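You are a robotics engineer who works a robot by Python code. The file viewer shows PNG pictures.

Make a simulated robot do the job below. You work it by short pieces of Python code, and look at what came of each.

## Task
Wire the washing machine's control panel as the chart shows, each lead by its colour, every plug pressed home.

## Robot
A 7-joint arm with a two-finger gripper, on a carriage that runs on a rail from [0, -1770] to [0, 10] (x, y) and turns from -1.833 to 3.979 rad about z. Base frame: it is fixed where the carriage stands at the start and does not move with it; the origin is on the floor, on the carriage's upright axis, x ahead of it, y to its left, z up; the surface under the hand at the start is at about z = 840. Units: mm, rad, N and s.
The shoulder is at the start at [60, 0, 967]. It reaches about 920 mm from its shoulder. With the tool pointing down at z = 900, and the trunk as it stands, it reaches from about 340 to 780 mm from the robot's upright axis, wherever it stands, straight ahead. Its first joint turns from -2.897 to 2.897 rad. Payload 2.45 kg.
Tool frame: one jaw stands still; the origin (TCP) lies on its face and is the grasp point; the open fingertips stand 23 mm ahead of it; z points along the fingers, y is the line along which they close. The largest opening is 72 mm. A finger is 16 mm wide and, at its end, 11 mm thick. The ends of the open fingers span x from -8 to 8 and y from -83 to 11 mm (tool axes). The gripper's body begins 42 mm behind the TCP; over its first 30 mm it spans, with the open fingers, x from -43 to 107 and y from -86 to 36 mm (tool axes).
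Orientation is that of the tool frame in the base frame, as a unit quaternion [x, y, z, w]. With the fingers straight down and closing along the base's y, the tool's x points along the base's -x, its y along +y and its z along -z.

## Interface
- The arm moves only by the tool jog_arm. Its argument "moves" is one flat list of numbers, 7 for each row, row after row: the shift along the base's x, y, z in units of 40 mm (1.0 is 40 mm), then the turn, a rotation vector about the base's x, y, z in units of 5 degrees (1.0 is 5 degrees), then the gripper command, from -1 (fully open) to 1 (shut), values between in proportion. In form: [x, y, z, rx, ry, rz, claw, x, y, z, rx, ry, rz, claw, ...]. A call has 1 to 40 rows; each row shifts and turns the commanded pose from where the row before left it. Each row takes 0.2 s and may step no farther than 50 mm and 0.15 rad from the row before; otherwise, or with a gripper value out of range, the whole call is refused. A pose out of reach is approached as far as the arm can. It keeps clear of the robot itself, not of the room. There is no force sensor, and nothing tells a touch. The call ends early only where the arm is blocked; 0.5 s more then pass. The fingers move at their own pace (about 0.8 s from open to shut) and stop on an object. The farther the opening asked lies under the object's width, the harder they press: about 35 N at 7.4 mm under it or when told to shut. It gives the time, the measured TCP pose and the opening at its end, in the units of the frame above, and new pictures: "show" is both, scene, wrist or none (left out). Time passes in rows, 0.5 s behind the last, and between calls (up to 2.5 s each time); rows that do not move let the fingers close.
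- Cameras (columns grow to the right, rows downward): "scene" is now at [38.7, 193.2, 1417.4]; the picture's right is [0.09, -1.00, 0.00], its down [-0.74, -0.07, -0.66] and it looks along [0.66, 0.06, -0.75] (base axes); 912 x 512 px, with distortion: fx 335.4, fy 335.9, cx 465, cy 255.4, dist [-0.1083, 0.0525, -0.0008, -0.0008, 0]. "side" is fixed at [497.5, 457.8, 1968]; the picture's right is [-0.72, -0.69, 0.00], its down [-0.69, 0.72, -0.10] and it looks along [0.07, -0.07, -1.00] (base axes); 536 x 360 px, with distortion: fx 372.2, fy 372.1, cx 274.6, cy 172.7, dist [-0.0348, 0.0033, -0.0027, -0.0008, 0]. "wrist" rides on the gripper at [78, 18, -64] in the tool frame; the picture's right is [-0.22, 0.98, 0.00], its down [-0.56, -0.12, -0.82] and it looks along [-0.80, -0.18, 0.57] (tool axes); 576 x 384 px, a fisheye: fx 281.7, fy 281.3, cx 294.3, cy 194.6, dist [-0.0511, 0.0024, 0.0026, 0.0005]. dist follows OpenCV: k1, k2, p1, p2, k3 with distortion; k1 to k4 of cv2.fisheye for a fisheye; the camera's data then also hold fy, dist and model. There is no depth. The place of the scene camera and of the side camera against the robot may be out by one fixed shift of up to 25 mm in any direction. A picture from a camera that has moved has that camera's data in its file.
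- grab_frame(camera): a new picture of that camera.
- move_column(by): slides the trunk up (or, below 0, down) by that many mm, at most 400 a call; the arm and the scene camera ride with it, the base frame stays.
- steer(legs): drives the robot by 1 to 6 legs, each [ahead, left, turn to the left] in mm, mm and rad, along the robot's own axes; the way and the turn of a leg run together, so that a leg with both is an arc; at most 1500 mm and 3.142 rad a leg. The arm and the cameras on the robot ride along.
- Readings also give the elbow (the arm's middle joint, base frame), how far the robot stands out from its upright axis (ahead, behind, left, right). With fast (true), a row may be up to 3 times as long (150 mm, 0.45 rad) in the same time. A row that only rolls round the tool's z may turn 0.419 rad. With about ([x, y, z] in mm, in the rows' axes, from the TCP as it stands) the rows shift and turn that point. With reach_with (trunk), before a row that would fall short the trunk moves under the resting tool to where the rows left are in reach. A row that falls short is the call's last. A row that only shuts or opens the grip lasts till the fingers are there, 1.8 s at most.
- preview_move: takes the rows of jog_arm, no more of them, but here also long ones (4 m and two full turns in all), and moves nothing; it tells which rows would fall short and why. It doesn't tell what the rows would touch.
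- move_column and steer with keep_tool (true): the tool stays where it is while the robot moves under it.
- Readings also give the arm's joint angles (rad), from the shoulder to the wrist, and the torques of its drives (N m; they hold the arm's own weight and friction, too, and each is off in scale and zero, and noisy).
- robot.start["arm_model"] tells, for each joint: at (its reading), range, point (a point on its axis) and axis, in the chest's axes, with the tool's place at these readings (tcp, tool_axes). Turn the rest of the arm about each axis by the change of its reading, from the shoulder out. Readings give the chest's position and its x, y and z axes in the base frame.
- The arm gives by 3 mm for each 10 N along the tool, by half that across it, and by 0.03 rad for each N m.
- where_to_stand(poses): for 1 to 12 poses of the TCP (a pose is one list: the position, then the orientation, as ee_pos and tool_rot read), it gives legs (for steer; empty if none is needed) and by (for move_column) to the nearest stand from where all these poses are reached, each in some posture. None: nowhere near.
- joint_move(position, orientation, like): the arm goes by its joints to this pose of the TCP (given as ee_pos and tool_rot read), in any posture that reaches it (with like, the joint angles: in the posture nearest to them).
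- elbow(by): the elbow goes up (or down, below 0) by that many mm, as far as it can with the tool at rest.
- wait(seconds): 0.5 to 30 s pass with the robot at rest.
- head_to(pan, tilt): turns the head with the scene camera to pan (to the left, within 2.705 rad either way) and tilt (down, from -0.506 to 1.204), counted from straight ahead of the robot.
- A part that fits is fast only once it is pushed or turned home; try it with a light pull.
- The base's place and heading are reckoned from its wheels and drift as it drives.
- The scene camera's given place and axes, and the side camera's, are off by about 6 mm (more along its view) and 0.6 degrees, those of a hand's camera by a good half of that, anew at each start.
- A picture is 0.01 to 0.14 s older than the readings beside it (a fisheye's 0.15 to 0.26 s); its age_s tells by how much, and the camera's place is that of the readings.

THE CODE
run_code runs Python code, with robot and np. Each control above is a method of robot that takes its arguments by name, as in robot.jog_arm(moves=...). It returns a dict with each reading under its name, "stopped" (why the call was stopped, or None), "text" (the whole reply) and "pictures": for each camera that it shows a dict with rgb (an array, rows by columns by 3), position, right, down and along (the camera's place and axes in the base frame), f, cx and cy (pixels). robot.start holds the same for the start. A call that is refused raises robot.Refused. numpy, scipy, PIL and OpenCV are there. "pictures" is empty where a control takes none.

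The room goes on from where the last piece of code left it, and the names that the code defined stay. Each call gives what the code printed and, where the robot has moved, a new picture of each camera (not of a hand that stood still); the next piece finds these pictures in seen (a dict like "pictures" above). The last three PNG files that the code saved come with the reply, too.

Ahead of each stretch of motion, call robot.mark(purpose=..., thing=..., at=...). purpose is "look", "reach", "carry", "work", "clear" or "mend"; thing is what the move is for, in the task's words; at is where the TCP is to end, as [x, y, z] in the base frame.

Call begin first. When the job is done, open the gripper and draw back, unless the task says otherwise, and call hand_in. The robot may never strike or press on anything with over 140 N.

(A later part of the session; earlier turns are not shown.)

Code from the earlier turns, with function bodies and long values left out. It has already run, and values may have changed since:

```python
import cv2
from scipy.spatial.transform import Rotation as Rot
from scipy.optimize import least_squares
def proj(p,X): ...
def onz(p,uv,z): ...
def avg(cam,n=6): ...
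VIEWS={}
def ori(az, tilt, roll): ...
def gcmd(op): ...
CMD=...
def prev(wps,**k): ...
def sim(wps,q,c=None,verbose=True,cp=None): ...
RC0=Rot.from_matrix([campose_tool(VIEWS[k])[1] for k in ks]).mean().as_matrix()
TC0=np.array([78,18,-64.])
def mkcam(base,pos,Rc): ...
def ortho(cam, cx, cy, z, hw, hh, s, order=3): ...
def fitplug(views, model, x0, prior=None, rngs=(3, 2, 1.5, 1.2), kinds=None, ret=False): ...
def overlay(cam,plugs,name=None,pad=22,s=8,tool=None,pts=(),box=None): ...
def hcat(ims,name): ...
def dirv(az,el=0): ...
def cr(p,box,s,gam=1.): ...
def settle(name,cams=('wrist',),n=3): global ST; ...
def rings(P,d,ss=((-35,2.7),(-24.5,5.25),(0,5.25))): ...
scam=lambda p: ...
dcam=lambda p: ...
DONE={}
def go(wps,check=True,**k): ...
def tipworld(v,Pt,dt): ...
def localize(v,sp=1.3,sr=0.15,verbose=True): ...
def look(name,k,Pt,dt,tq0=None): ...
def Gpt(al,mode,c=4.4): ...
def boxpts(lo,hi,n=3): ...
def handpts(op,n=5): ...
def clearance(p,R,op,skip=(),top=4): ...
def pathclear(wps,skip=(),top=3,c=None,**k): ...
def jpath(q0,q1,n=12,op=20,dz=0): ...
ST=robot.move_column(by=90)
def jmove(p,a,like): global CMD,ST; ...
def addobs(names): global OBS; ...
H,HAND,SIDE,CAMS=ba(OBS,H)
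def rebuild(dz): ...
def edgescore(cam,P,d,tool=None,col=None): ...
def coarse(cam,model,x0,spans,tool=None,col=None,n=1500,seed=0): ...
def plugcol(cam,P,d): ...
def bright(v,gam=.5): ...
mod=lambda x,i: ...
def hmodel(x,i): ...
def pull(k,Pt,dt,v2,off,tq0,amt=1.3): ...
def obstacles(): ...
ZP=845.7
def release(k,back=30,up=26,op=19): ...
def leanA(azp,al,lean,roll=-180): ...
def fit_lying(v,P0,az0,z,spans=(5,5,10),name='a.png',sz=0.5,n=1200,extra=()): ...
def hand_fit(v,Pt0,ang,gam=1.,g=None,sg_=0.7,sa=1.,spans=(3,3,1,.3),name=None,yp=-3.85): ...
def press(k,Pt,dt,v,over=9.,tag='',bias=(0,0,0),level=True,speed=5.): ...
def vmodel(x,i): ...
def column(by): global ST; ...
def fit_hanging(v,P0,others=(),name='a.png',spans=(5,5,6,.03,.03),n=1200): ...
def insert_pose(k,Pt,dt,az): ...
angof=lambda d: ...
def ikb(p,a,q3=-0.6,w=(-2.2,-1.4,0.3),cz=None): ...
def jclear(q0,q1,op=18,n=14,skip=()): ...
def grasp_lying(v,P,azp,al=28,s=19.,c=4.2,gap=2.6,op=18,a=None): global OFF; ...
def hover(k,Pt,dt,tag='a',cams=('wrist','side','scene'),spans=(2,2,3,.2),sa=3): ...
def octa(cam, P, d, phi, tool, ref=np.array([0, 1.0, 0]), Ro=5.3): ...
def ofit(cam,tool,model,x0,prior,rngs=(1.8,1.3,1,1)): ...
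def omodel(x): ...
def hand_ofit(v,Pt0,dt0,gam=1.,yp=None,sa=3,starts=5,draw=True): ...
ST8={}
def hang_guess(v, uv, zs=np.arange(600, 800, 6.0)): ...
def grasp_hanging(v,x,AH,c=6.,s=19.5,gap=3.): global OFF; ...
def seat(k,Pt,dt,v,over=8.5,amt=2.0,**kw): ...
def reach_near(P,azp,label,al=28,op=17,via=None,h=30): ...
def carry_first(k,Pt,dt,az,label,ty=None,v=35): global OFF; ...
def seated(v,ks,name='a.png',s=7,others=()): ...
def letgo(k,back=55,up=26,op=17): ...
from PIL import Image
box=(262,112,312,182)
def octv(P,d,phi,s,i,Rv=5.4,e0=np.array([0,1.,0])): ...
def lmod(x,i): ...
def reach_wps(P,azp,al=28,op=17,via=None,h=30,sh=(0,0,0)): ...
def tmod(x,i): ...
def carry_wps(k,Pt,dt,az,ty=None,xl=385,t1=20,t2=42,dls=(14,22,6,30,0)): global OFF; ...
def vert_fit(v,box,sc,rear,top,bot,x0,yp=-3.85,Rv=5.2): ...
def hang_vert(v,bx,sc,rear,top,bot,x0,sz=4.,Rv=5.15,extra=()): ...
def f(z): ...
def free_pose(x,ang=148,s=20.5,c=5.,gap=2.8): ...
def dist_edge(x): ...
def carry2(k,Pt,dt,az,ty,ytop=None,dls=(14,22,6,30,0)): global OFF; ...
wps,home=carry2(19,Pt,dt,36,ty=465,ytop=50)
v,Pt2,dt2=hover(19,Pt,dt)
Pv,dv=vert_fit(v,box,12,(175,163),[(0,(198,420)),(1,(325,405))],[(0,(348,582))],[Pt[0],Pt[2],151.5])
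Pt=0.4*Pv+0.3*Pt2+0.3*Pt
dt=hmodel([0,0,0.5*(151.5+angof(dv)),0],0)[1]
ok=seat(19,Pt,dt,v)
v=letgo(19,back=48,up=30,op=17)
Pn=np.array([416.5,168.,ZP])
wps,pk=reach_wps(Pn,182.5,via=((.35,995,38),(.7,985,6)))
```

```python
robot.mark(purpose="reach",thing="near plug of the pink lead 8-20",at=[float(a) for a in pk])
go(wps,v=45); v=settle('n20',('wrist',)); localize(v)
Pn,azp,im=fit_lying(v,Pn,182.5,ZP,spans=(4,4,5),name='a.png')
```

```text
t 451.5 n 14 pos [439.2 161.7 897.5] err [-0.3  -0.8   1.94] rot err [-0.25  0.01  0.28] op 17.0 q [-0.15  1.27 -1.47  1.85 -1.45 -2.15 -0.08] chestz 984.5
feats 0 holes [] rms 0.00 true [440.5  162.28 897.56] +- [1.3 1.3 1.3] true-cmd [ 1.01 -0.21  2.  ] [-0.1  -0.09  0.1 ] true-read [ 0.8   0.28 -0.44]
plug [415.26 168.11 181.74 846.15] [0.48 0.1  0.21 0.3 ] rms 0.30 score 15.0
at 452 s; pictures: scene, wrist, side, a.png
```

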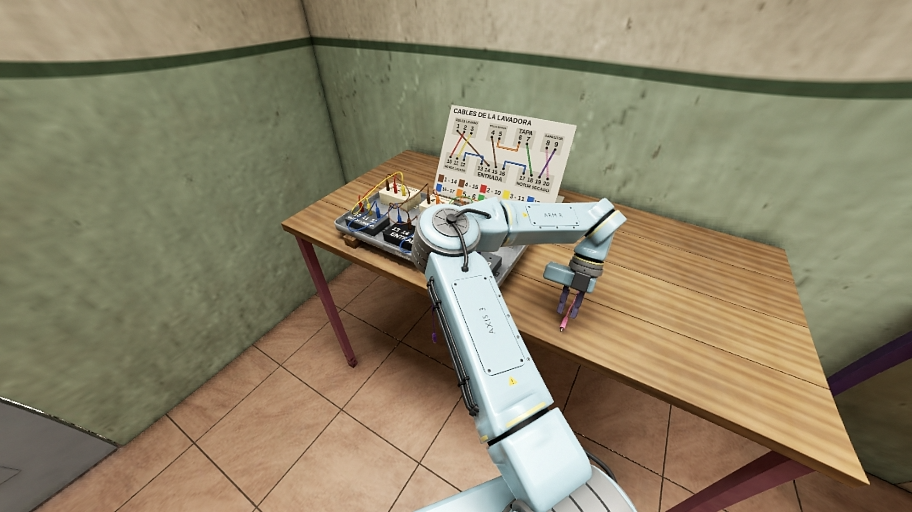

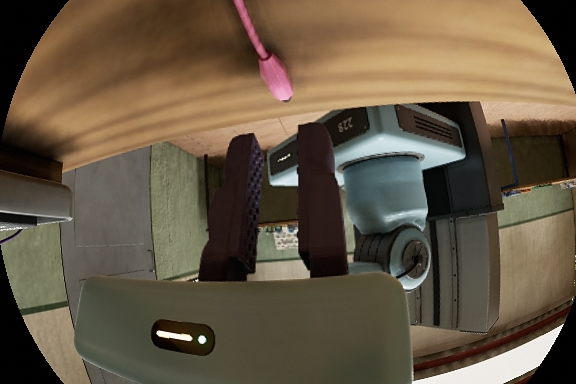

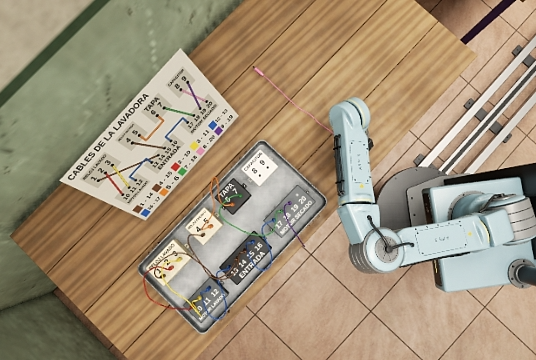

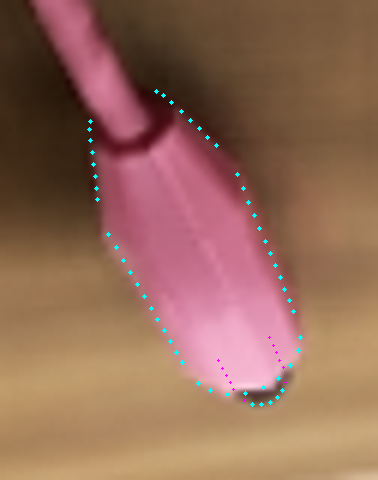

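```python
Pt0,dG=grasp_lying(v,Pn,azp,op=17,c=4.4,s=20)
v=settle('g20',('wrist',)); print('expected',Pt0)
Pt,dt,im=hand_fit(v,Pt0,152,gam=.6,name=None); hcat([im,cr(v['pics']['wrist'],box,10,.7)],'a.png')
Pt=0.5*(Pt+Pt0); dt=dG
OFF=np.array([1.8,1.0,1.8]); az=35; home,AI=insert_pose(20,Pt,dt,az); print(home,AI,clearance(home,ori(*AI),9,top=3)); p=CMD['p']; a0=CMD['a'][0]
for dl in (14,22,6,0):
    wps=[(p+[-6,0,60],(a0,-18,-180),1),([408,p[1]+8,1070],(a0+4+dl*.4,4,-180),1),([375,190,1215],(13+dl,20,-180),1),([328,265,1195],(26+dl,34,-180),1),
      ([315,335,1090],(34+dl*.5,48,-180),1),([352,368,1025],(az+3,57,-180),1),([home[0]-48,369,home[2]+56],(az,61,-180),1),(home+[0,0,24]-OFF,AI,1)]
    t=prev(wps+[(home-[0,0,9],AI,1),(home+[-40,-28,30],AI,1)],v=35); print(dl,t)
    if 'every' in t[1]: break
print(pathclear(wps,skip=('table',))); q=sim(wps,ST['joint angles'])
```

```text
grasp [439.18 162.33 865.82] [(1.0, 'fix', 'table'), (1.0, 'mov', 'table'), (29.8, 'cam', 'table')]
t 453.1 n 5 pos [440.7 162.  865.1] err [ 2.52 -0.55  1.28] rot err [-0.14  0.01  0.06] op 17.0 q [-0.14  1.31 -1.43  1.86 -1.43 -2.1  -0.11] chestz 984.5
opening 9.0 None
expected [-11.72  -3.9   28.5 ]
in hand [-12.55  28.13 151.95  -4.01] [0.96 0.96 0.47 0.33] rms 0.29 g 18.95 shoulder beyond pad 6.4
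[472.83 368.67 926.81] (35, np.float64(62.0), -180) [(6.1, 'fix', 'blk17'), (6.1, 'mov', 'blk17'), (11.6, 'mov', 'plug19')]
14 (28, 'every row is in reach')
[(14.3, 'mov', 'plug19'), (29.6, 'fix', 'plug19'), (30.1, 'fix', 'blk17')]
[432.18 162.55 923.82] (np.float64(1.7424077497954897), -18, -180) [-0.23  1.23 -1.58  1.95 -1.45 -2.04 -0.17] err 0.0 step 0.08
[408, np.float64(170.5481495451897), 1070] (np.float64(11.342407749795491), 4, -180) [-0.47  1.04 -1.96  2.01 -1.52 -1.96 -0.36] err 0.0 step 0.10
[375, 190, 1215] (27, 20, -180) [-0.72  0.81 -2.23  1.86 -1.52 -2.02 -0.41] err 0.0 step 0.08
[328, 265, 1195] (40, 34, -180) [-0.98  0.92 -2.34  2.07 -1.34 -1.92 -0.61] err 0.0 step 0.09
[315, 335, 1090] (41.0, 48, -180) [-1.09  1.15 -2.18  2.4  -0.96 -1.69 -0.84] err 0.0 step 0.14
[352, 368, 1025] (38, 57, -180) [-1.03  1.28 -1.92  2.46 -0.58 -1.56 -0.96] err 0.0 step 0.19
[np.float64(424.8282685147791), 369, np.float64(982.808711824848)] (35, 61, -180) [-0.85  1.33 -1.71  2.38 -0.33 -1.52 -1.05] err 0.0 step 0.13
[471.03 367.67 949.01] (35, np.float64(62.0), -180) [-0.72  1.37 -1.59  2.29 -0.19 -1.52 -1.1 ] err 0.0 step 0.07
at 454 s; pictures: scene, wrist, side, a.png
```

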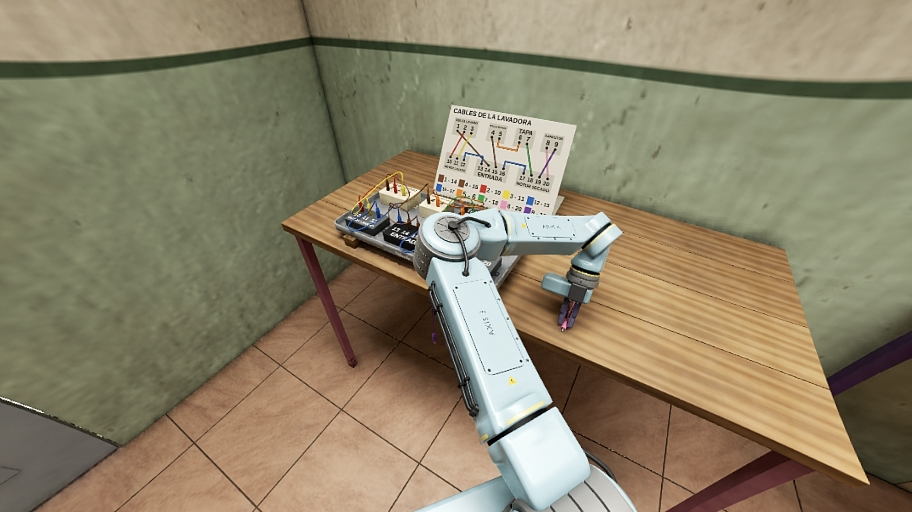

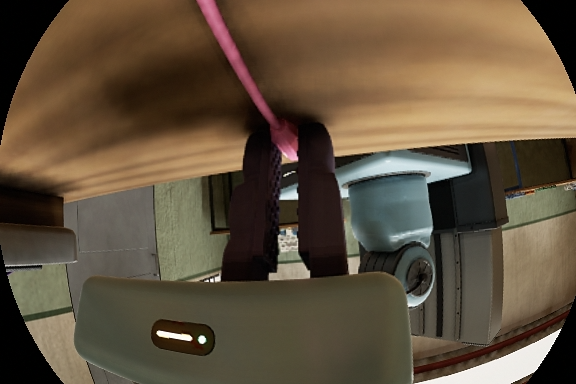

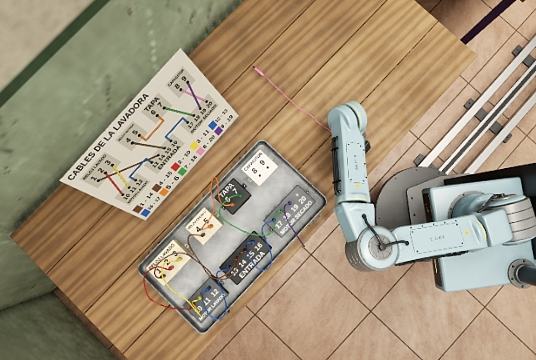

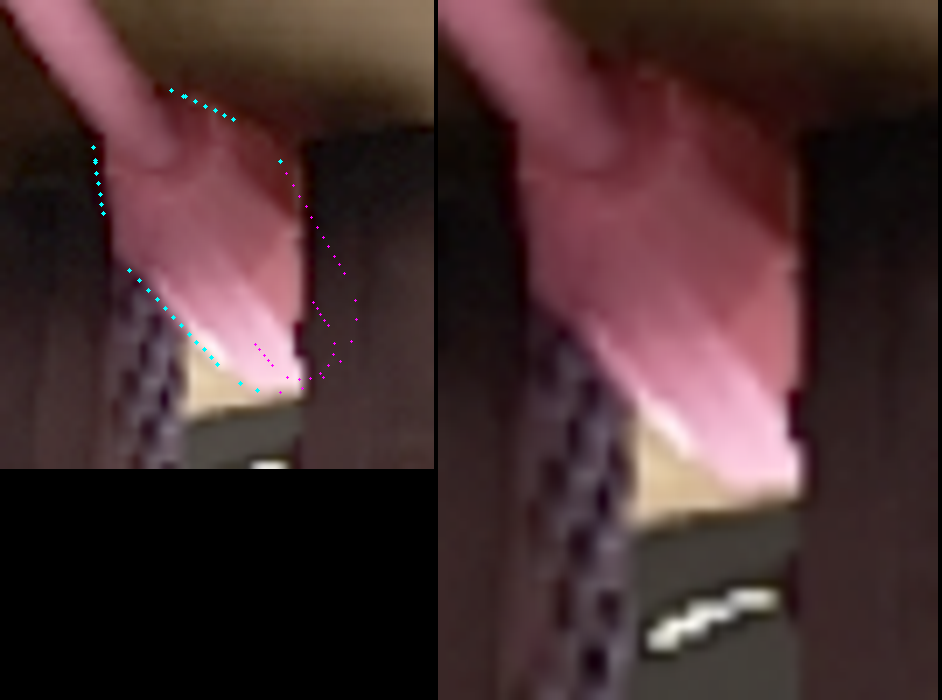

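```python
robot.mark(purpose="carry",thing="pink lead 8-20, first plug to socket 20",at=[float(a) for a in home])
go(wps,v=33)
v,Pt2,dt2=hover(20,Pt,dt)
Image.fromarray(cr(v['pics']['wrist'],box,12,.9)).save('b.png')
print(tipworld(v,Pt,dt)[0]-H[20])
```

```text
t 460.1 n 26 pos [472.2 366.7 949.6] err [ 1.17 -0.97  0.59] rot err [-0.35  0.05  0.11] op 9.0 q [-0.71  1.51 -1.68  2.29 -0.14 -1.65 -0.92] chestz 987.5
feats 10 holes [] rms 0.11 true [472.87 367.98 950.17] +- [0.25 0.48 0.73] true-cmd [1.84 0.31 1.16] [-0.35  0.11  0.02] true-read [0.67 1.38 0.47]
in hand [-13.19  28.13 153.07  -3.75] [0.83 0.84 0.6  0.28] rms 0.31 g 18.65 shoulder beyond pad 7.0
tip-hole [-0.6  -1.55 12.5 ] axis deg [-0.98 -0.96]
[-0.02 -0.89 13.34]
at 463 s; pictures: scene, wrist, side, a.png, b.png
```

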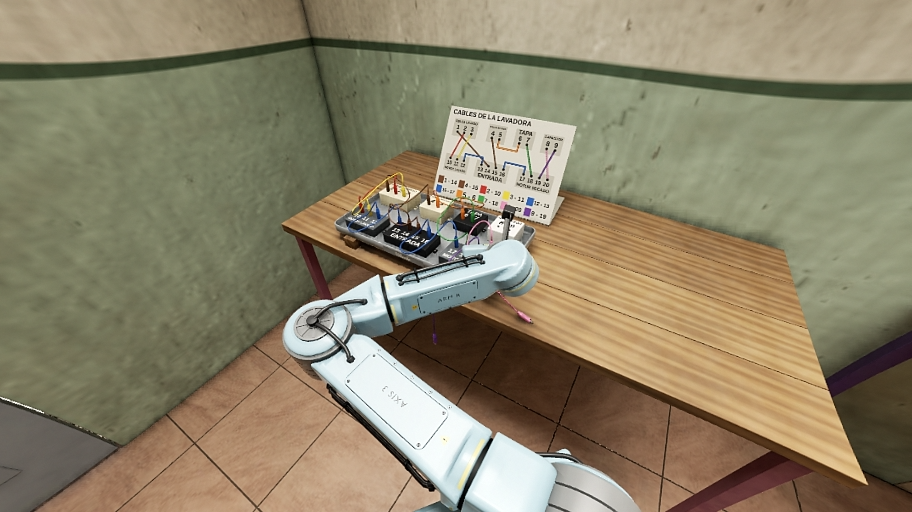

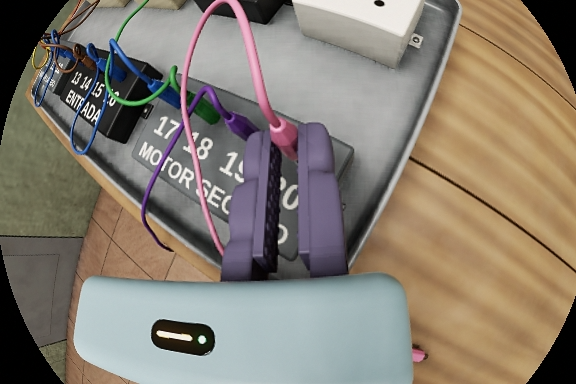

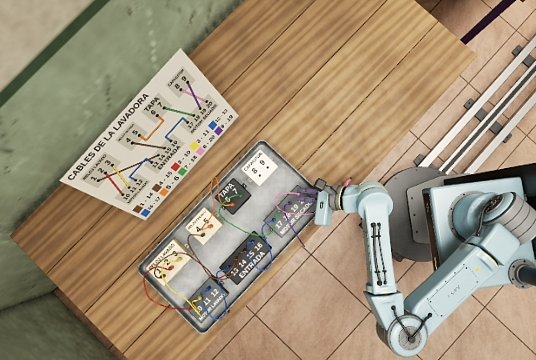

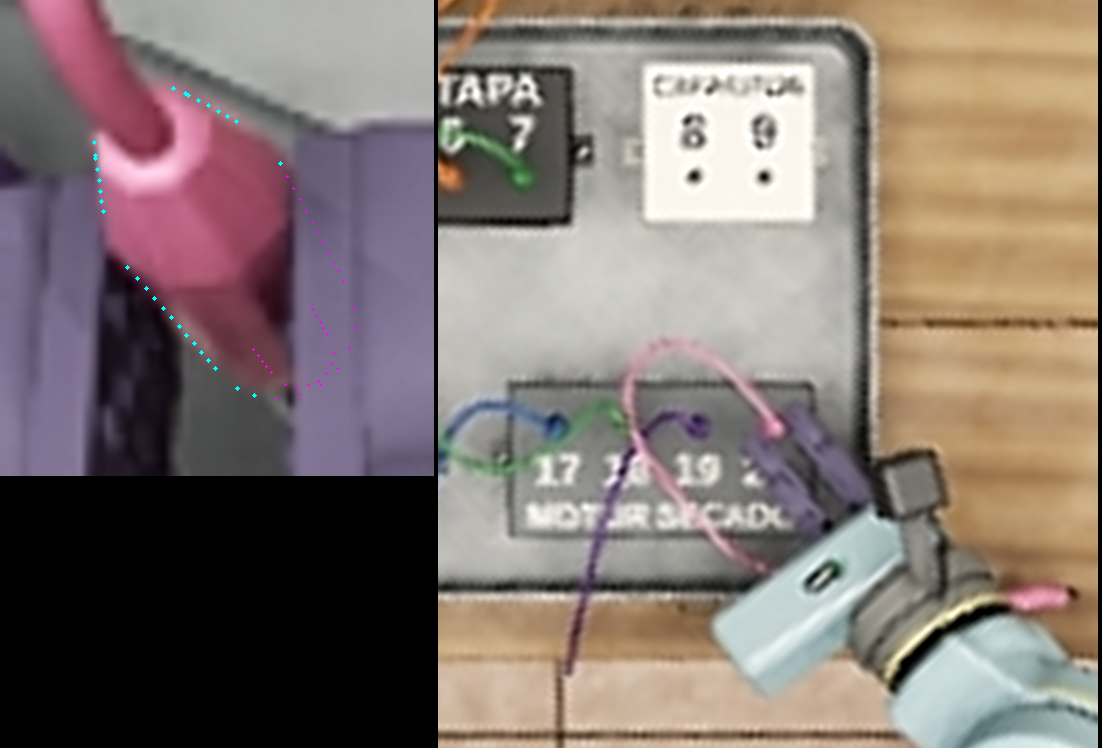

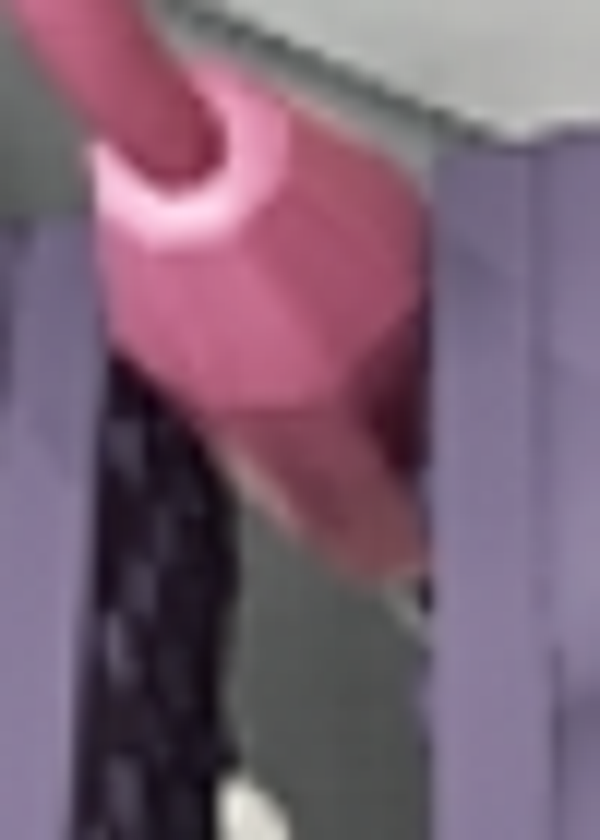

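```python
Pv,dv=vert_fit(v,box,12,(187,155),[(0,(203,415)),(1,(328,410)),(2,(415,315))],[(0,(350,580))],[Pt[0],Pt[2],152.3])
print(tipworld(v,Pv,dv)[0]-H[20])
ph=np.linspace(0,2*np.pi,40); ring=H[20]+3.4*np.c_[np.cos(ph),np.sin(ph),0*ph]
im=cr(v['pics']['wrist'],(280,145,320,180),20,.8)
for u in proj(v['cam'],ring): cv2.circle(im,(int((u[0]+.5-280)*20),int((u[1]+.5-145)*20)),2,(0,255,0),-1)
w19=VIEWS['r19']; c0=proj(w19['cam'],H[20][None])[0].astype(int); im2=cr(w19['pics']['wrist'],(c0[0]-15,c0[1]-15,c0[0]+15,c0[1]+15),20,.8)
for u in proj(w19['cam'],ring): cv2.circle(im2,(int((u[0]+.5-c0[0]+15)*20),int((u[1]+.5-c0[1]+15)*20)),2,(0,255,0),-1)
hcat([im,im2],'a.png')
```

```text
vert [-12.77  28.25 151.69  -3.59   2.07] [0.76 0.69 0.49 0.19 0.02] cost 4.4 g 18.82 tip [-21.48  -3.59  32.95]
[-0.06 -1.37 12.82]
at 463 s; pictures: a.png
```

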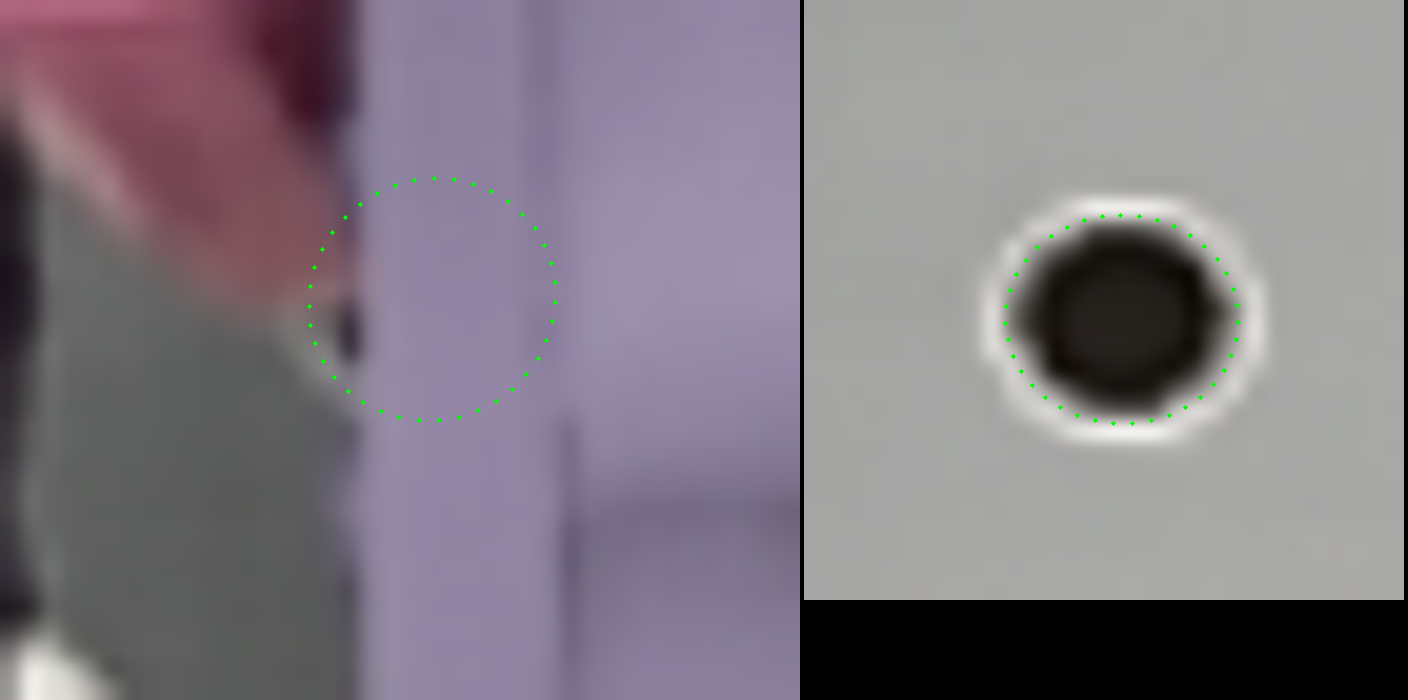

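```python
Pt=0.4*Pv+0.25*Pt2+0.35*Pt; dt=hmodel([0,0,152.1,0],0)[1]
ok=seat(20,Pt,dt,v); print(ok)
```

```text
i20_p nf 6 tip-hole [ -0.06  -0.01 -10.28] axis [0.79 0.93] true-cmd [ 1.26 -0.2   8.95] F [ 1.07 -0.95 16.49] [ -0.36 -15.6   -1.92  -1.7 ] op 9.0
   lag [-0.58 -0.52  7.8 ]
in hand [-12.96  28.11 153.01  -3.77] [0.81 0.81 0.53 0.27] rms 0.29 g 18.78 shoulder beyond pad 6.7
i20_q nf 5 tip-hole [-0.17 -0.43 -9.28] axis [-0.25 -0.07] true-cmd [2.4  0.44 0.65] F [ 2.79  1.51 -8.91] [  0.13 -23.43 -12.67  -0.84] op 9.0
   lag [ 0.56  0.13 -0.5 ]
False
at 468 s; pictures: scene, wrist, side, a.png
```

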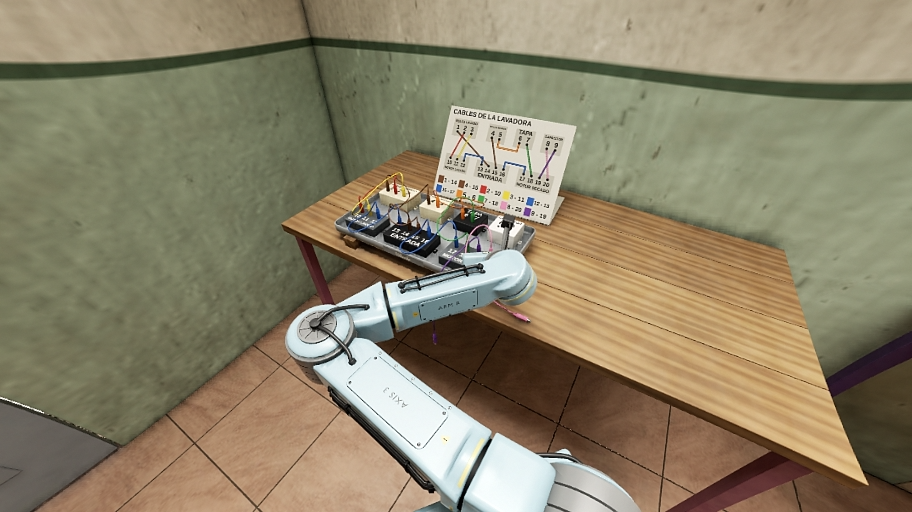

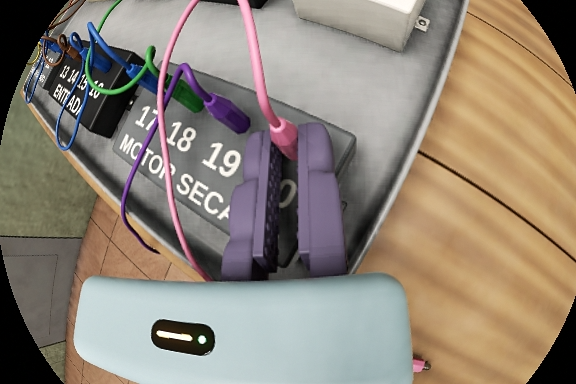

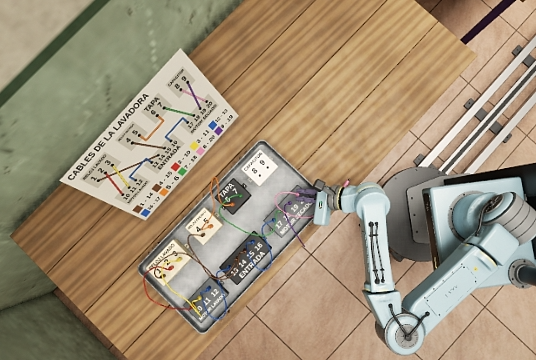

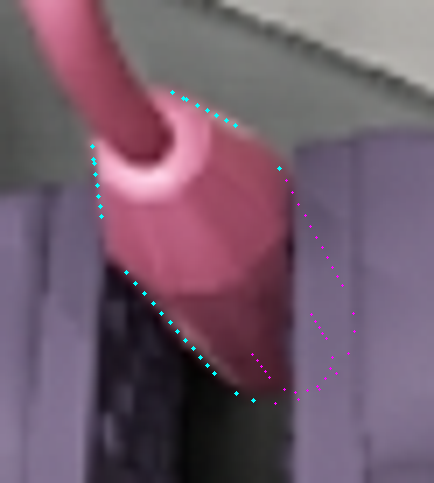

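```python
def relmove(vp,vq,patches,Pt,dt,k):
    A=cv2.cvtColor(vp['pics']['wrist']['rgb'],cv2.COLOR_RGB2GRAY); B=cv2.cvtColor(vq['pics']['wrist']['rgb'],cv2.COLOR_RGB2GRAY)
    U=np.float32([p[:2] for p in patches]); X=np.array([onz(vp['cam'],np.array(p[:2],float),p[2])[0] for p in patches])
    U0=proj(vq['cam'],X).astype(np.float32)
    U2,st,er=cv2.calcOpticalFlowPyrLK(A,B,U.reshape(-1,1,2),U0.reshape(-1,1,2).copy(),winSize=(15,15),maxLevel=0,flags=cv2.OPTFLOW_USE_INITIAL_FLOW,criteria=(3,60,1e-3)); U2=U2.reshape(-1,2)
    p,R=vq['loc']
    def mk(x):
        R2=Rot.from_rotvec(x[3:],degrees=True).as_matrix()@R; p2=p+x[:3]
        return mkcam(vq['cam'],p2+R2@(TC0+HAND[:3]),R2@Rot.from_rotvec(HAND[3:],degrees=True).as_matrix()@RC0),p2,R2
    s=least_squares(lambda x:np.r_[(proj(mk(x)[0],X)-U2).ravel()/.15,x[:3]/3,x[3:]/.5],np.zeros(6),loss='cauchy',f_scale=2)
    _,p2,R2=mk(s.x); sg=np.sqrt(np.diag(np.linalg.inv(s.jac.T@s.jac)))
    t1=vp['loc'][0]+vp['loc'][1]@(Pt+9.9*dt); t2=p2+R2@(Pt+9.9*dt); print('tip moved',t2-t1,'+-',sg[:3],'res px',np.round(np.abs(s.fun[:-6]).reshape(-1,2).max(1)*.15,2))
vp,vq=VIEWS['i20_p'],VIEWS['i20_q']
imp=vp['pics']['wrist']['rgb']; Image.fromarray(np.hstack([imp,vq['pics']['wrist']['rgb']])).resize((1728,576)).save('a.png')
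```

```text
at 468 s; pictures: a.png
```

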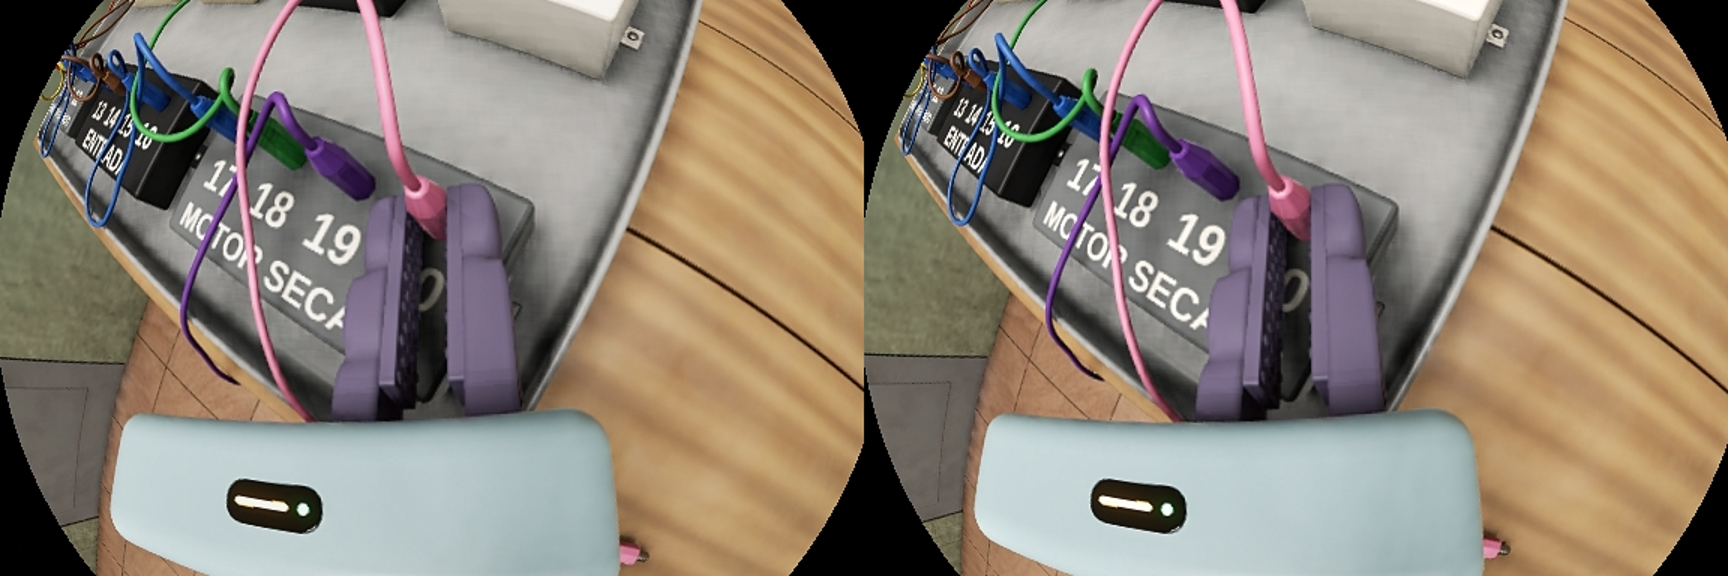

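```python
pt=[(178,135,902.7),(188,140,902.7),(212,155,902.7),(231,163,902.7),(190,188,902.7),(205,197,902.7),(142,115,902.7),(126,142,902.7),(352,136,902.7),(422,24,879),(400,50,876),(407,12,918.8),(68,75,902.7),(60,95,902.7),(420,154,860),(58,252,400)]
relmove(vp,vq,pt[:-2],Pt,dt,20)
print(vp['p'],vq['p'],vp['tq'][:4],vq['tq'][:4])
relmove(VIEWS['i19_p'],VIEWS['i19_q'],[(213,155,902.7),(228,163,902.7),(172,130,902.7),(155,162,902.7),(200,193,902.7),(357,182,902.7),(413,172,902.7),(385,241,879),(468,46,879),(80,75,902.7)],Pt,dt,19)
```

```text
tip moved [-0.15 -0.08  0.55] +- [0.07 0.05 0.12] res px [0.01 0.   0.11 0.06 0.06 0.03 0.02 0.02 0.16 0.09 0.28 0.18 0.03 0.05]
[471.6 367.2 925.2] [472.7 366.9 927.2] [ -0.36 -15.6   -1.92  -1.7 ] [  0.13 -23.43 -12.67  -0.84]
tip moved [-0.14 -0.08 -0.08] +- [0.05 0.05 0.09] res px [0.1  0.04 0.09 0.02 0.02 0.06 0.22 0.04 0.14 0.07]
at 468 s; pictures: none, as the robot has not moved
```

```python
A=vp['pics']['wrist']['rgb'].astype(float); B=vq['pics']['wrist']['rgb'].astype(float)
gA=cv2.cvtColor(vp['pics']['wrist']['rgb'],cv2.COLOR_RGB2GRAY); gB=cv2.cvtColor(vq['pics']['wrist']['rgb'],cv2.COLOR_RGB2GRAY)
print('plug in grip shift px',cv2.calcOpticalFlowPyrLK(gA,gB,np.float32([[[280,128]]]),None,winSize=(13,13),maxLevel=0)[0].ravel()-[280,128])
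robot.mark(purpose="work",thing="press the plug home in socket 20",at=[float(a) for a in vp['loc'][0]])
cq=CMD['p'].copy(); cpress=vp['cmd']['p'].copy()
go([(cpress+[0,0,-0.7],CMD['a'],1)],v=5,hold=1,quiet=True)
vp2,e2=look('i20_p2',20,Pt,dt,ST8['tq0']); relmove(vp,vp2,pt[:-2],Pt,dt,20)
robot.mark(purpose="work",thing="light pull on the plug in socket 20",at=[float(a) for a in vp['loc'][0]])
go([(cq-[0,0,0.6],CMD['a'],1)],v=4,hold=1,quiet=True)
vq2,e3=look('i20_q2',20,Pt,dt,ST8['tq0']); relmove(vp,vq2,pt[:-2],Pt,dt,20)
```

```text
plug in grip shift px [0.01 0.01]
i20_p2 nf 6 tip-hole [ -0.03  -0.07 -10.14] axis [0.88 1.16] true-cmd [ 1.27 -0.43  9.71] F [ 0.51  2.01 16.8 ] [  1.08 -15.16  -2.    -0.55] op 9.0
tip moved [0.03 0.04 0.08] +- [0.08 0.07 0.16] res px [0.04 0.04 0.4  0.07 0.07 0.06 0.11 0.06 0.2  0.1  0.17 0.85 0.22 0.2 ]
i20_q2 nf 5 tip-hole [-0.16 -0.29 -9.87] axis [-0.31 -0.07] true-cmd [2.46 0.57 0.68] F [-1.16 -0.07 -8.38] [  0.61 -22.92 -12.99  -1.85] op 9.0
tip moved [-0.15 -0.11  0.09] +- [0.06 0.05 0.11] res px [0.02 0.03 0.04 0.06 0.06 0.02 0.06 0.04 0.13 0.12 0.17 0.07 0.06 0.07]
at 471 s; pictures: scene, wrist, side
```

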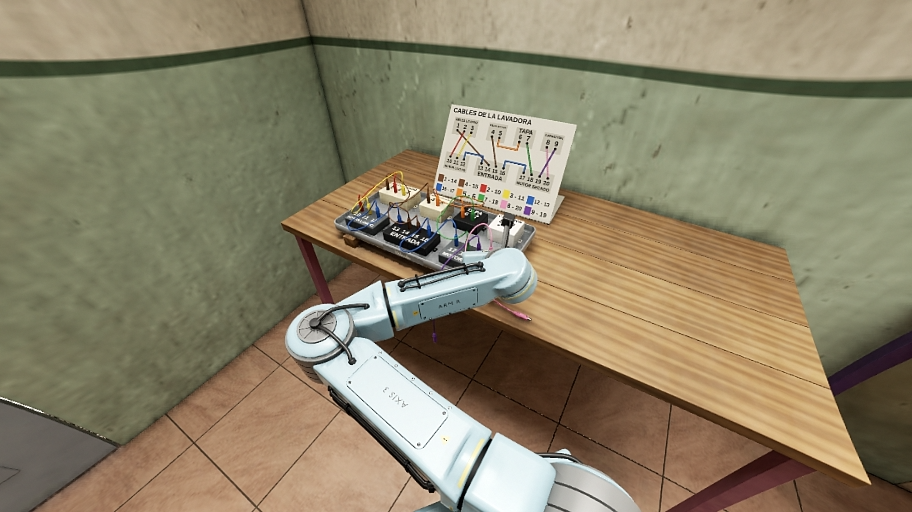

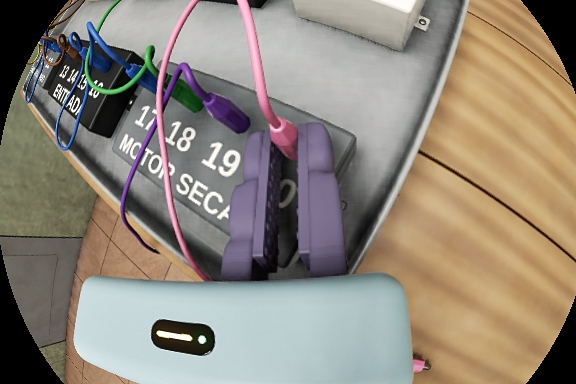

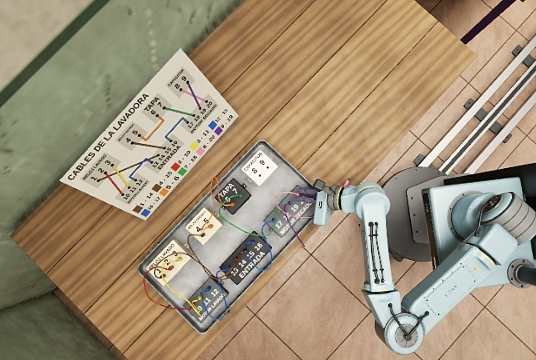

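```python
DONE[20]='pink'; v=letgo(20,back=45,up=36,op=16); seated(v,[20,19])
sc=avg('scene',4)
hcat([ortho(dcam(v['pics']['side']),450,340,846,160,130,2.6),ortho(scam(sc),420,290,846,90,80,4)],'c.png')
```

```text
opening 15.9 None
t 474.3 n 3 pos [437.8 340.4 963.7] err [2.67 0.18 2.37] rot err [-0.06 -0.08  0.04] op 15.9 q [-0.75  1.45 -1.72  2.43 -0.14 -1.74 -0.96] chestz 983.1
feats 8 holes [] rms 0.11 true [437.72 341.03 962.99] +- [0.29 0.36 0.67] true-cmd [2.59 0.81 1.66] [-0.   -0.07  0.01] true-read [-0.08  0.53 -0.61]
20 pink shoulder above block 1.12 +- 0.53 tilt [ 3.8 -0.3] rms 0.20
19 purple shoulder above block 0.57 +- 0.46 tilt [3.1 1.5] rms 0.17
at 475 s; pictures: scene, wrist, side, a.png, c.png
```

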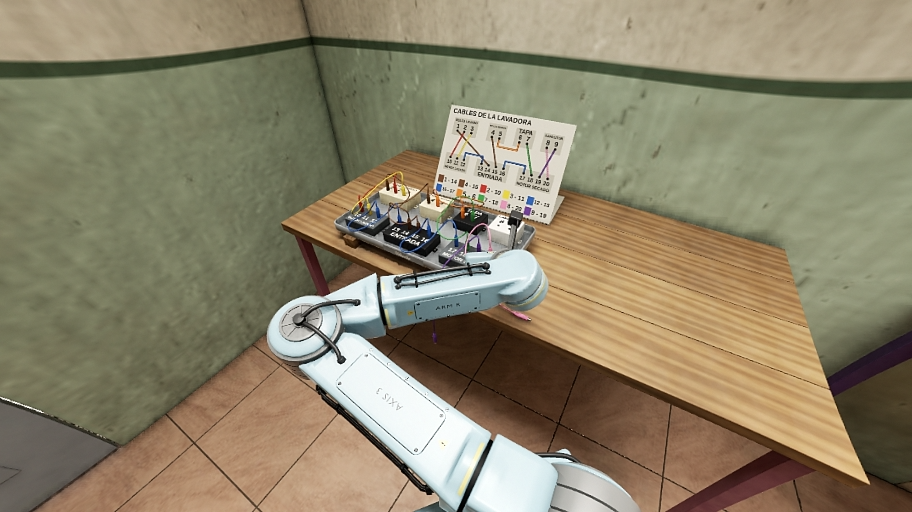

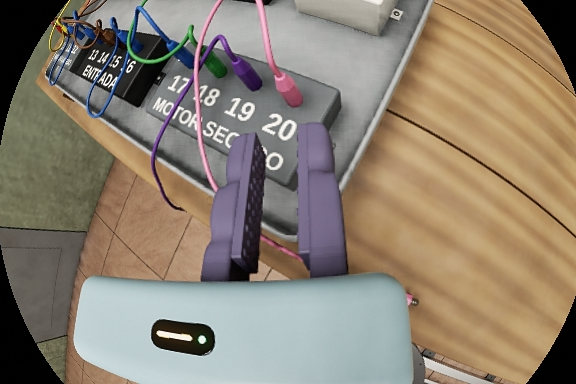

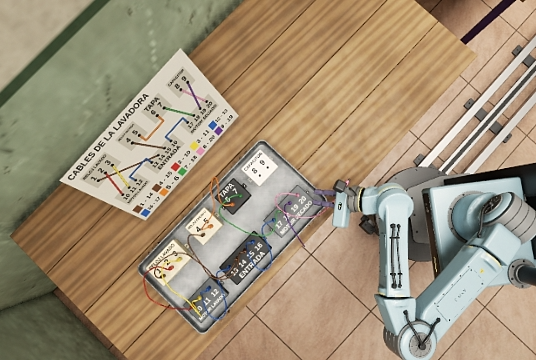

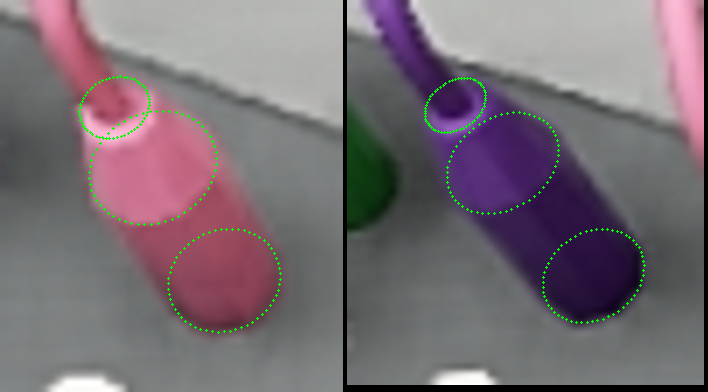

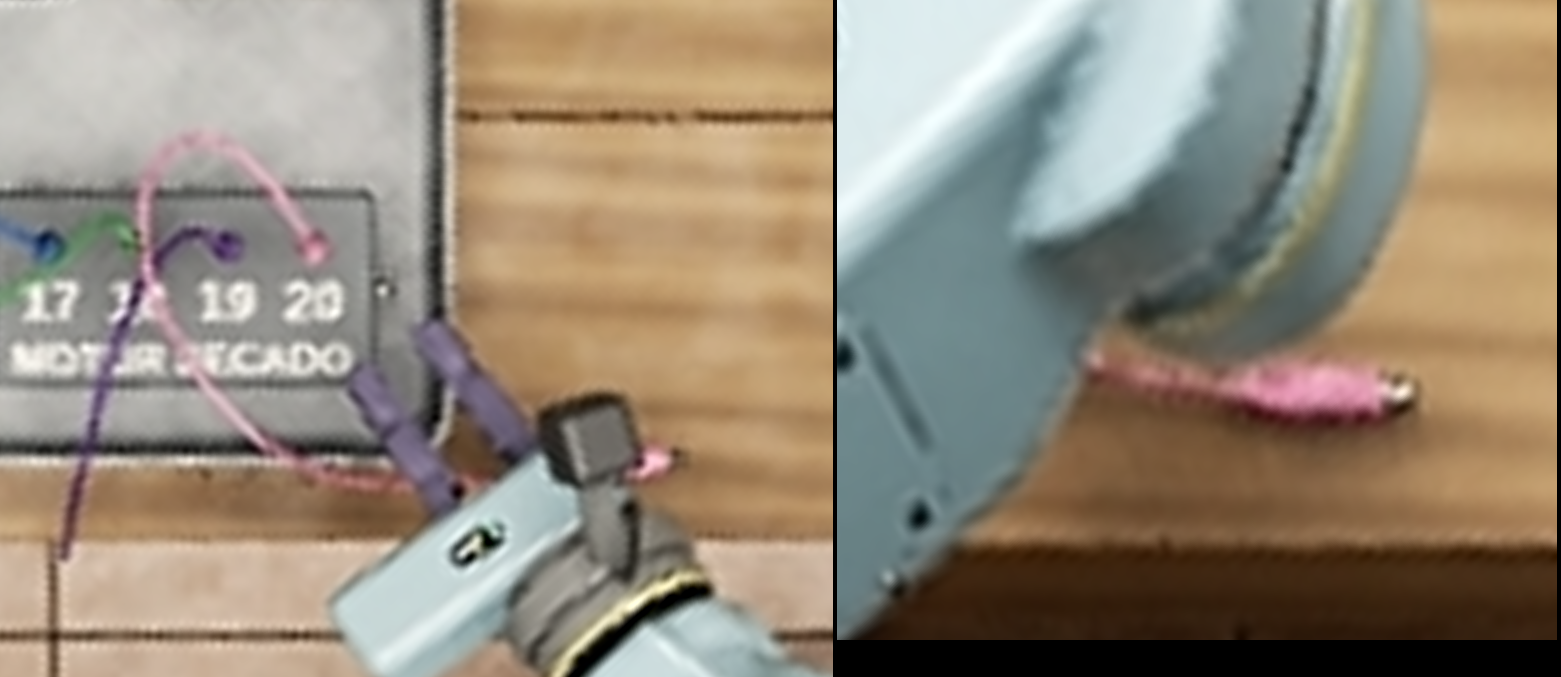

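```python
cS=scam(sc); cD=dcam(VIEWS['i20_q2']['pics']['side']) if 'side' in VIEWS['i20_q2']['pics'] else dcam(VIEWS['i20a']['pics']['side'])
V=[(cS,None),(cD,None)]
xp,s_=coarse(cS,lmod,[402,243,846,275,0],(2,3,.5,6,3),None,n=600)
xp,sg,e=fitplug(V,lmod,[402.5,243,846,277,-3],prior=lambda x:[(x[2]-845.7)/.7,x[4]/8],rngs=(1.5,1.2,1)); print(xp,sg,e)
hcat([overlay(c,[],pts=rings(*lmod(xp,0)[:2],((-34.3,2.9),(-24.5,5.2),(0,5.2),(9.9,2))),pad=12,s=12) for c,t in V],'a.png')
Pn=np.r_[xp[:2],ZP]; azp=xp[3]
def pose_at(Gw,az,al,c=4.2,gap=2.6):
    G,dG=Gpt(al,'A',c); a=(az,-al,-180); return Gw-ori(*a)@(G+[0,-gap,0]),a
Gw=Pn-19.5*dirv(azp)
for az,al in((azp-180,3),(azp-180,10),(110,12),(110,28),(116,20),(122,28),(128,28)):
    p_,a_=pose_at(Gw,az,al); print(az,al,p_,[c for c in clearance(p_,ori(*a_),14,top=6) if c[1] not in('fix','mov')][:3])
p0,a0=pose_at(Gw,azp-180,3); p1,a1=pose_at(Gw,122,28); gq=gcmd(17)
wps=[([425,305,985],(55,42,-180),gq),([405,270,965],(85,12,-180),gq),(p0+[0,0,30],a0,gq)]
ext=[(p0,a0,gq),(p1,a1,gq),(p1+[0,0,70],(115,-15,-180),gq)]
print(prev(wps+ext),pathclear(wps)); q=sim(wps+ext,ST['joint angles'])
```

```text
[402.8  243.75 846.   280.96 -15.07] [0.32 0.31 0.47 1.09 1.39] 0.41077215261956584
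100.9586362901083 3 [406.77 257.47 864.89] [(15.6, 'cam', 'rimF'), (18.7, 'cam', 'rimR'), (24.9, 'cam', 'blk17')]
100.9586362901083 10 [406.22 260.32 865.54] [(5.0, 'cam', 'rimF'), (18.8, 'cam', 'rimR'), (20.6, 'cam', 'blk17')]
110 12 [406.25 262.26 865.66] [(2.7, 'cam', 'rimF'), (21.9, 'cam', 'rimR'), (23.7, 'arm', 'rimF')]
110 28 [403.93 268.63 865.56] [(5.5, 'cam', 'rimF'), (9.5, 'cam', 'floor'), (12.5, 'body', 'rimR')]
116 20 [404.79 266.06 865.85] [(14.5, 'cam', 'rimF'), (19.6, 'body', 'rimR'), (21.5, 'cam', 'floor')]
122 28 [402.63 269.51 865.56] [(8.9, 'body', 'rimR'), (9.8, 'body', 'rimF'), (22.9, 'wrist', 'rimF')]
128 28 [401.92 269.84 865.56] [(7.9, 'body', 'rimR'), (8.8, 'body', 'rimF'), (23.0, 'body', 'floor')]
(21, 'every row is in reach') [(32.5, 'fix', 'table'), (32.5, 'mov', 'table'), (43.6, 'fix', 'plug20')]
[425, 305, 985] (55, 42, -180) [-0.58  1.24 -1.8   2.3  -0.53 -2.1  -1.08] err 0.0 step 0.10
[405, 270, 965] (85, 12, -180) [-0.5   1.36 -1.88  2.1  -0.87 -2.36 -1.36] err 0.0 step 0.07
[406.77 257.47 894.89] (np.float64(100.9586362901083), -3, -180) [-0.5   1.62 -1.9   2.11 -0.87 -2.32 -1.65] err 0.0 step 0.10
[406.77 257.47 864.89] (np.float64(100.9586362901083), -3, -180) [-0.51  1.67 -1.84  2.12 -0.83 -2.28 -1.67] err 0.0 step 0.05
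[402.63 269.51 865.56] (122, -28, -180) [-0.67  1.86 -1.96  2.11 -1.09 -1.97 -2.04] err 0.0 step 0.14
[402.63 269.51 935.56] (115, -15, -180) [-0.6   1.57 -1.96  2.05 -1.18 -2.07 -1.95] err 0.0 step 0.14
at 475 s; pictures: scene, wrist, side, a.png
```

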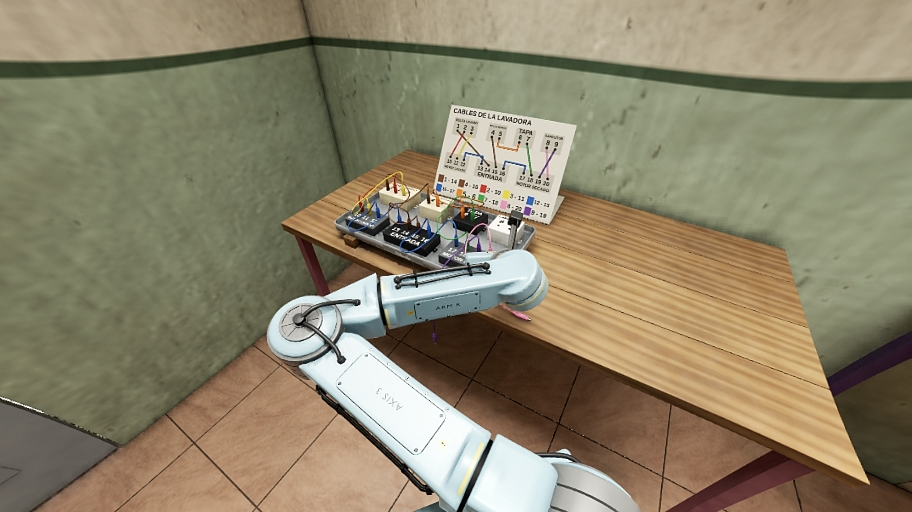

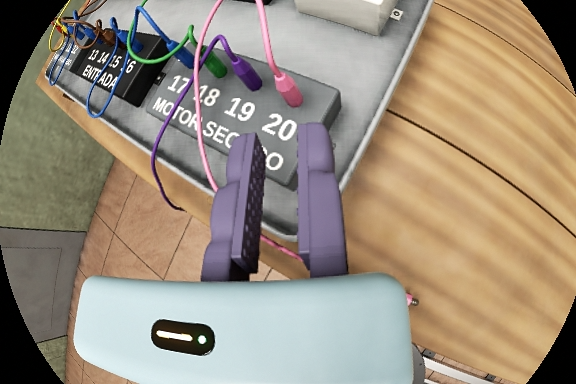

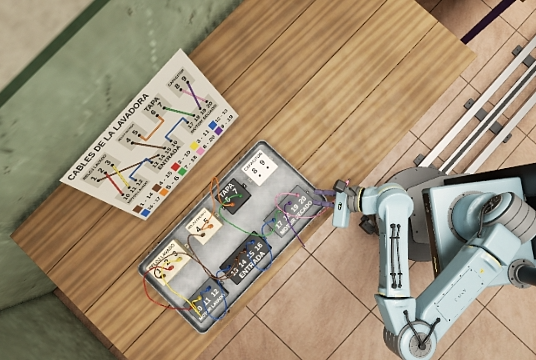

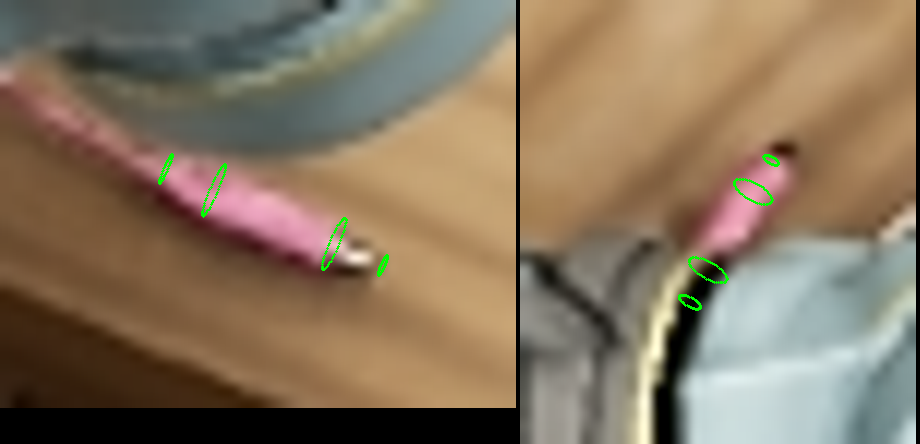

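```python
p0,a0=pose_at(Gw+[0,0,4],101,10); OFF=np.array([1.,0.5,1.5])
wps=[([425,305,985],(55,42,-180),gq),([405,272,965],(85,10,-180),gq),(p0+[0,0,30]-OFF,a0,gq)]
print(pathclear(wps))
robot.mark(purpose="reach",thing="free plug of the pink lead 8-20",at=[float(a) for a in p0])
go(wps,v=40); v=settle('n8',('wrist','scene','side')); localize(v); print(ST['elbow'] if 'elbow' in ST else [k for k in ST.keys()])
V=[(v['cam'],(*v['loc'],v['op']))]
x1,s_=coarse(v['cam'],lmod,xp,(3,3,.5,5,5),V[0][1],n=1500)
def pri(x): 
    P,d,_=lmod(x,0); low=min(P[2]-5.0*np.cos(np.radians(x[4])),(P+9.9*d)[2]-1.8); return [(low-840.8)/.5]
x1,sg,e=fitplug(V,lmod,x1,prior=pri,rngs=(2,1.5,1,1)); print(x1,sg,e)
hcat([overlay(v['cam'],[lmod(x1,0)[:2]],None,pad=14,tool=V[0][1],s=7),cr(v['pics']['scene'],(480,280,550,340),8)],'a.png')
```

```text
[(34.7, 'fix', 'table'), (34.7, 'mov', 'table'), (39.0, 'cam', 'rimF')]
t 478.0 n 14 pos [406.1 259.2 899.6] err [ 0.88 -0.62  1.56] rot err [-0.03  0.08  0.15] op 16.7 q [-0.51  1.72 -1.99  2.08 -0.86 -2.39 -1.58] chestz 983.2
feats 0 holes [] rms 0.00 true [405.82 259.92 900.81] +- [1.3 1.3 1.3] true-cmd [0.6  0.1  2.77] [-0.13 -0.03  0.07] true-read [-0.28  0.72  0.81]
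[148.2, 445.0, 939.8]
[403.34 246.67 847.34 275.65 -10.26] [0.07 0.68 0.64 0.2  0.55] 0.30674411757460257
at 479 s; pictures: scene, wrist, side, a.png
```

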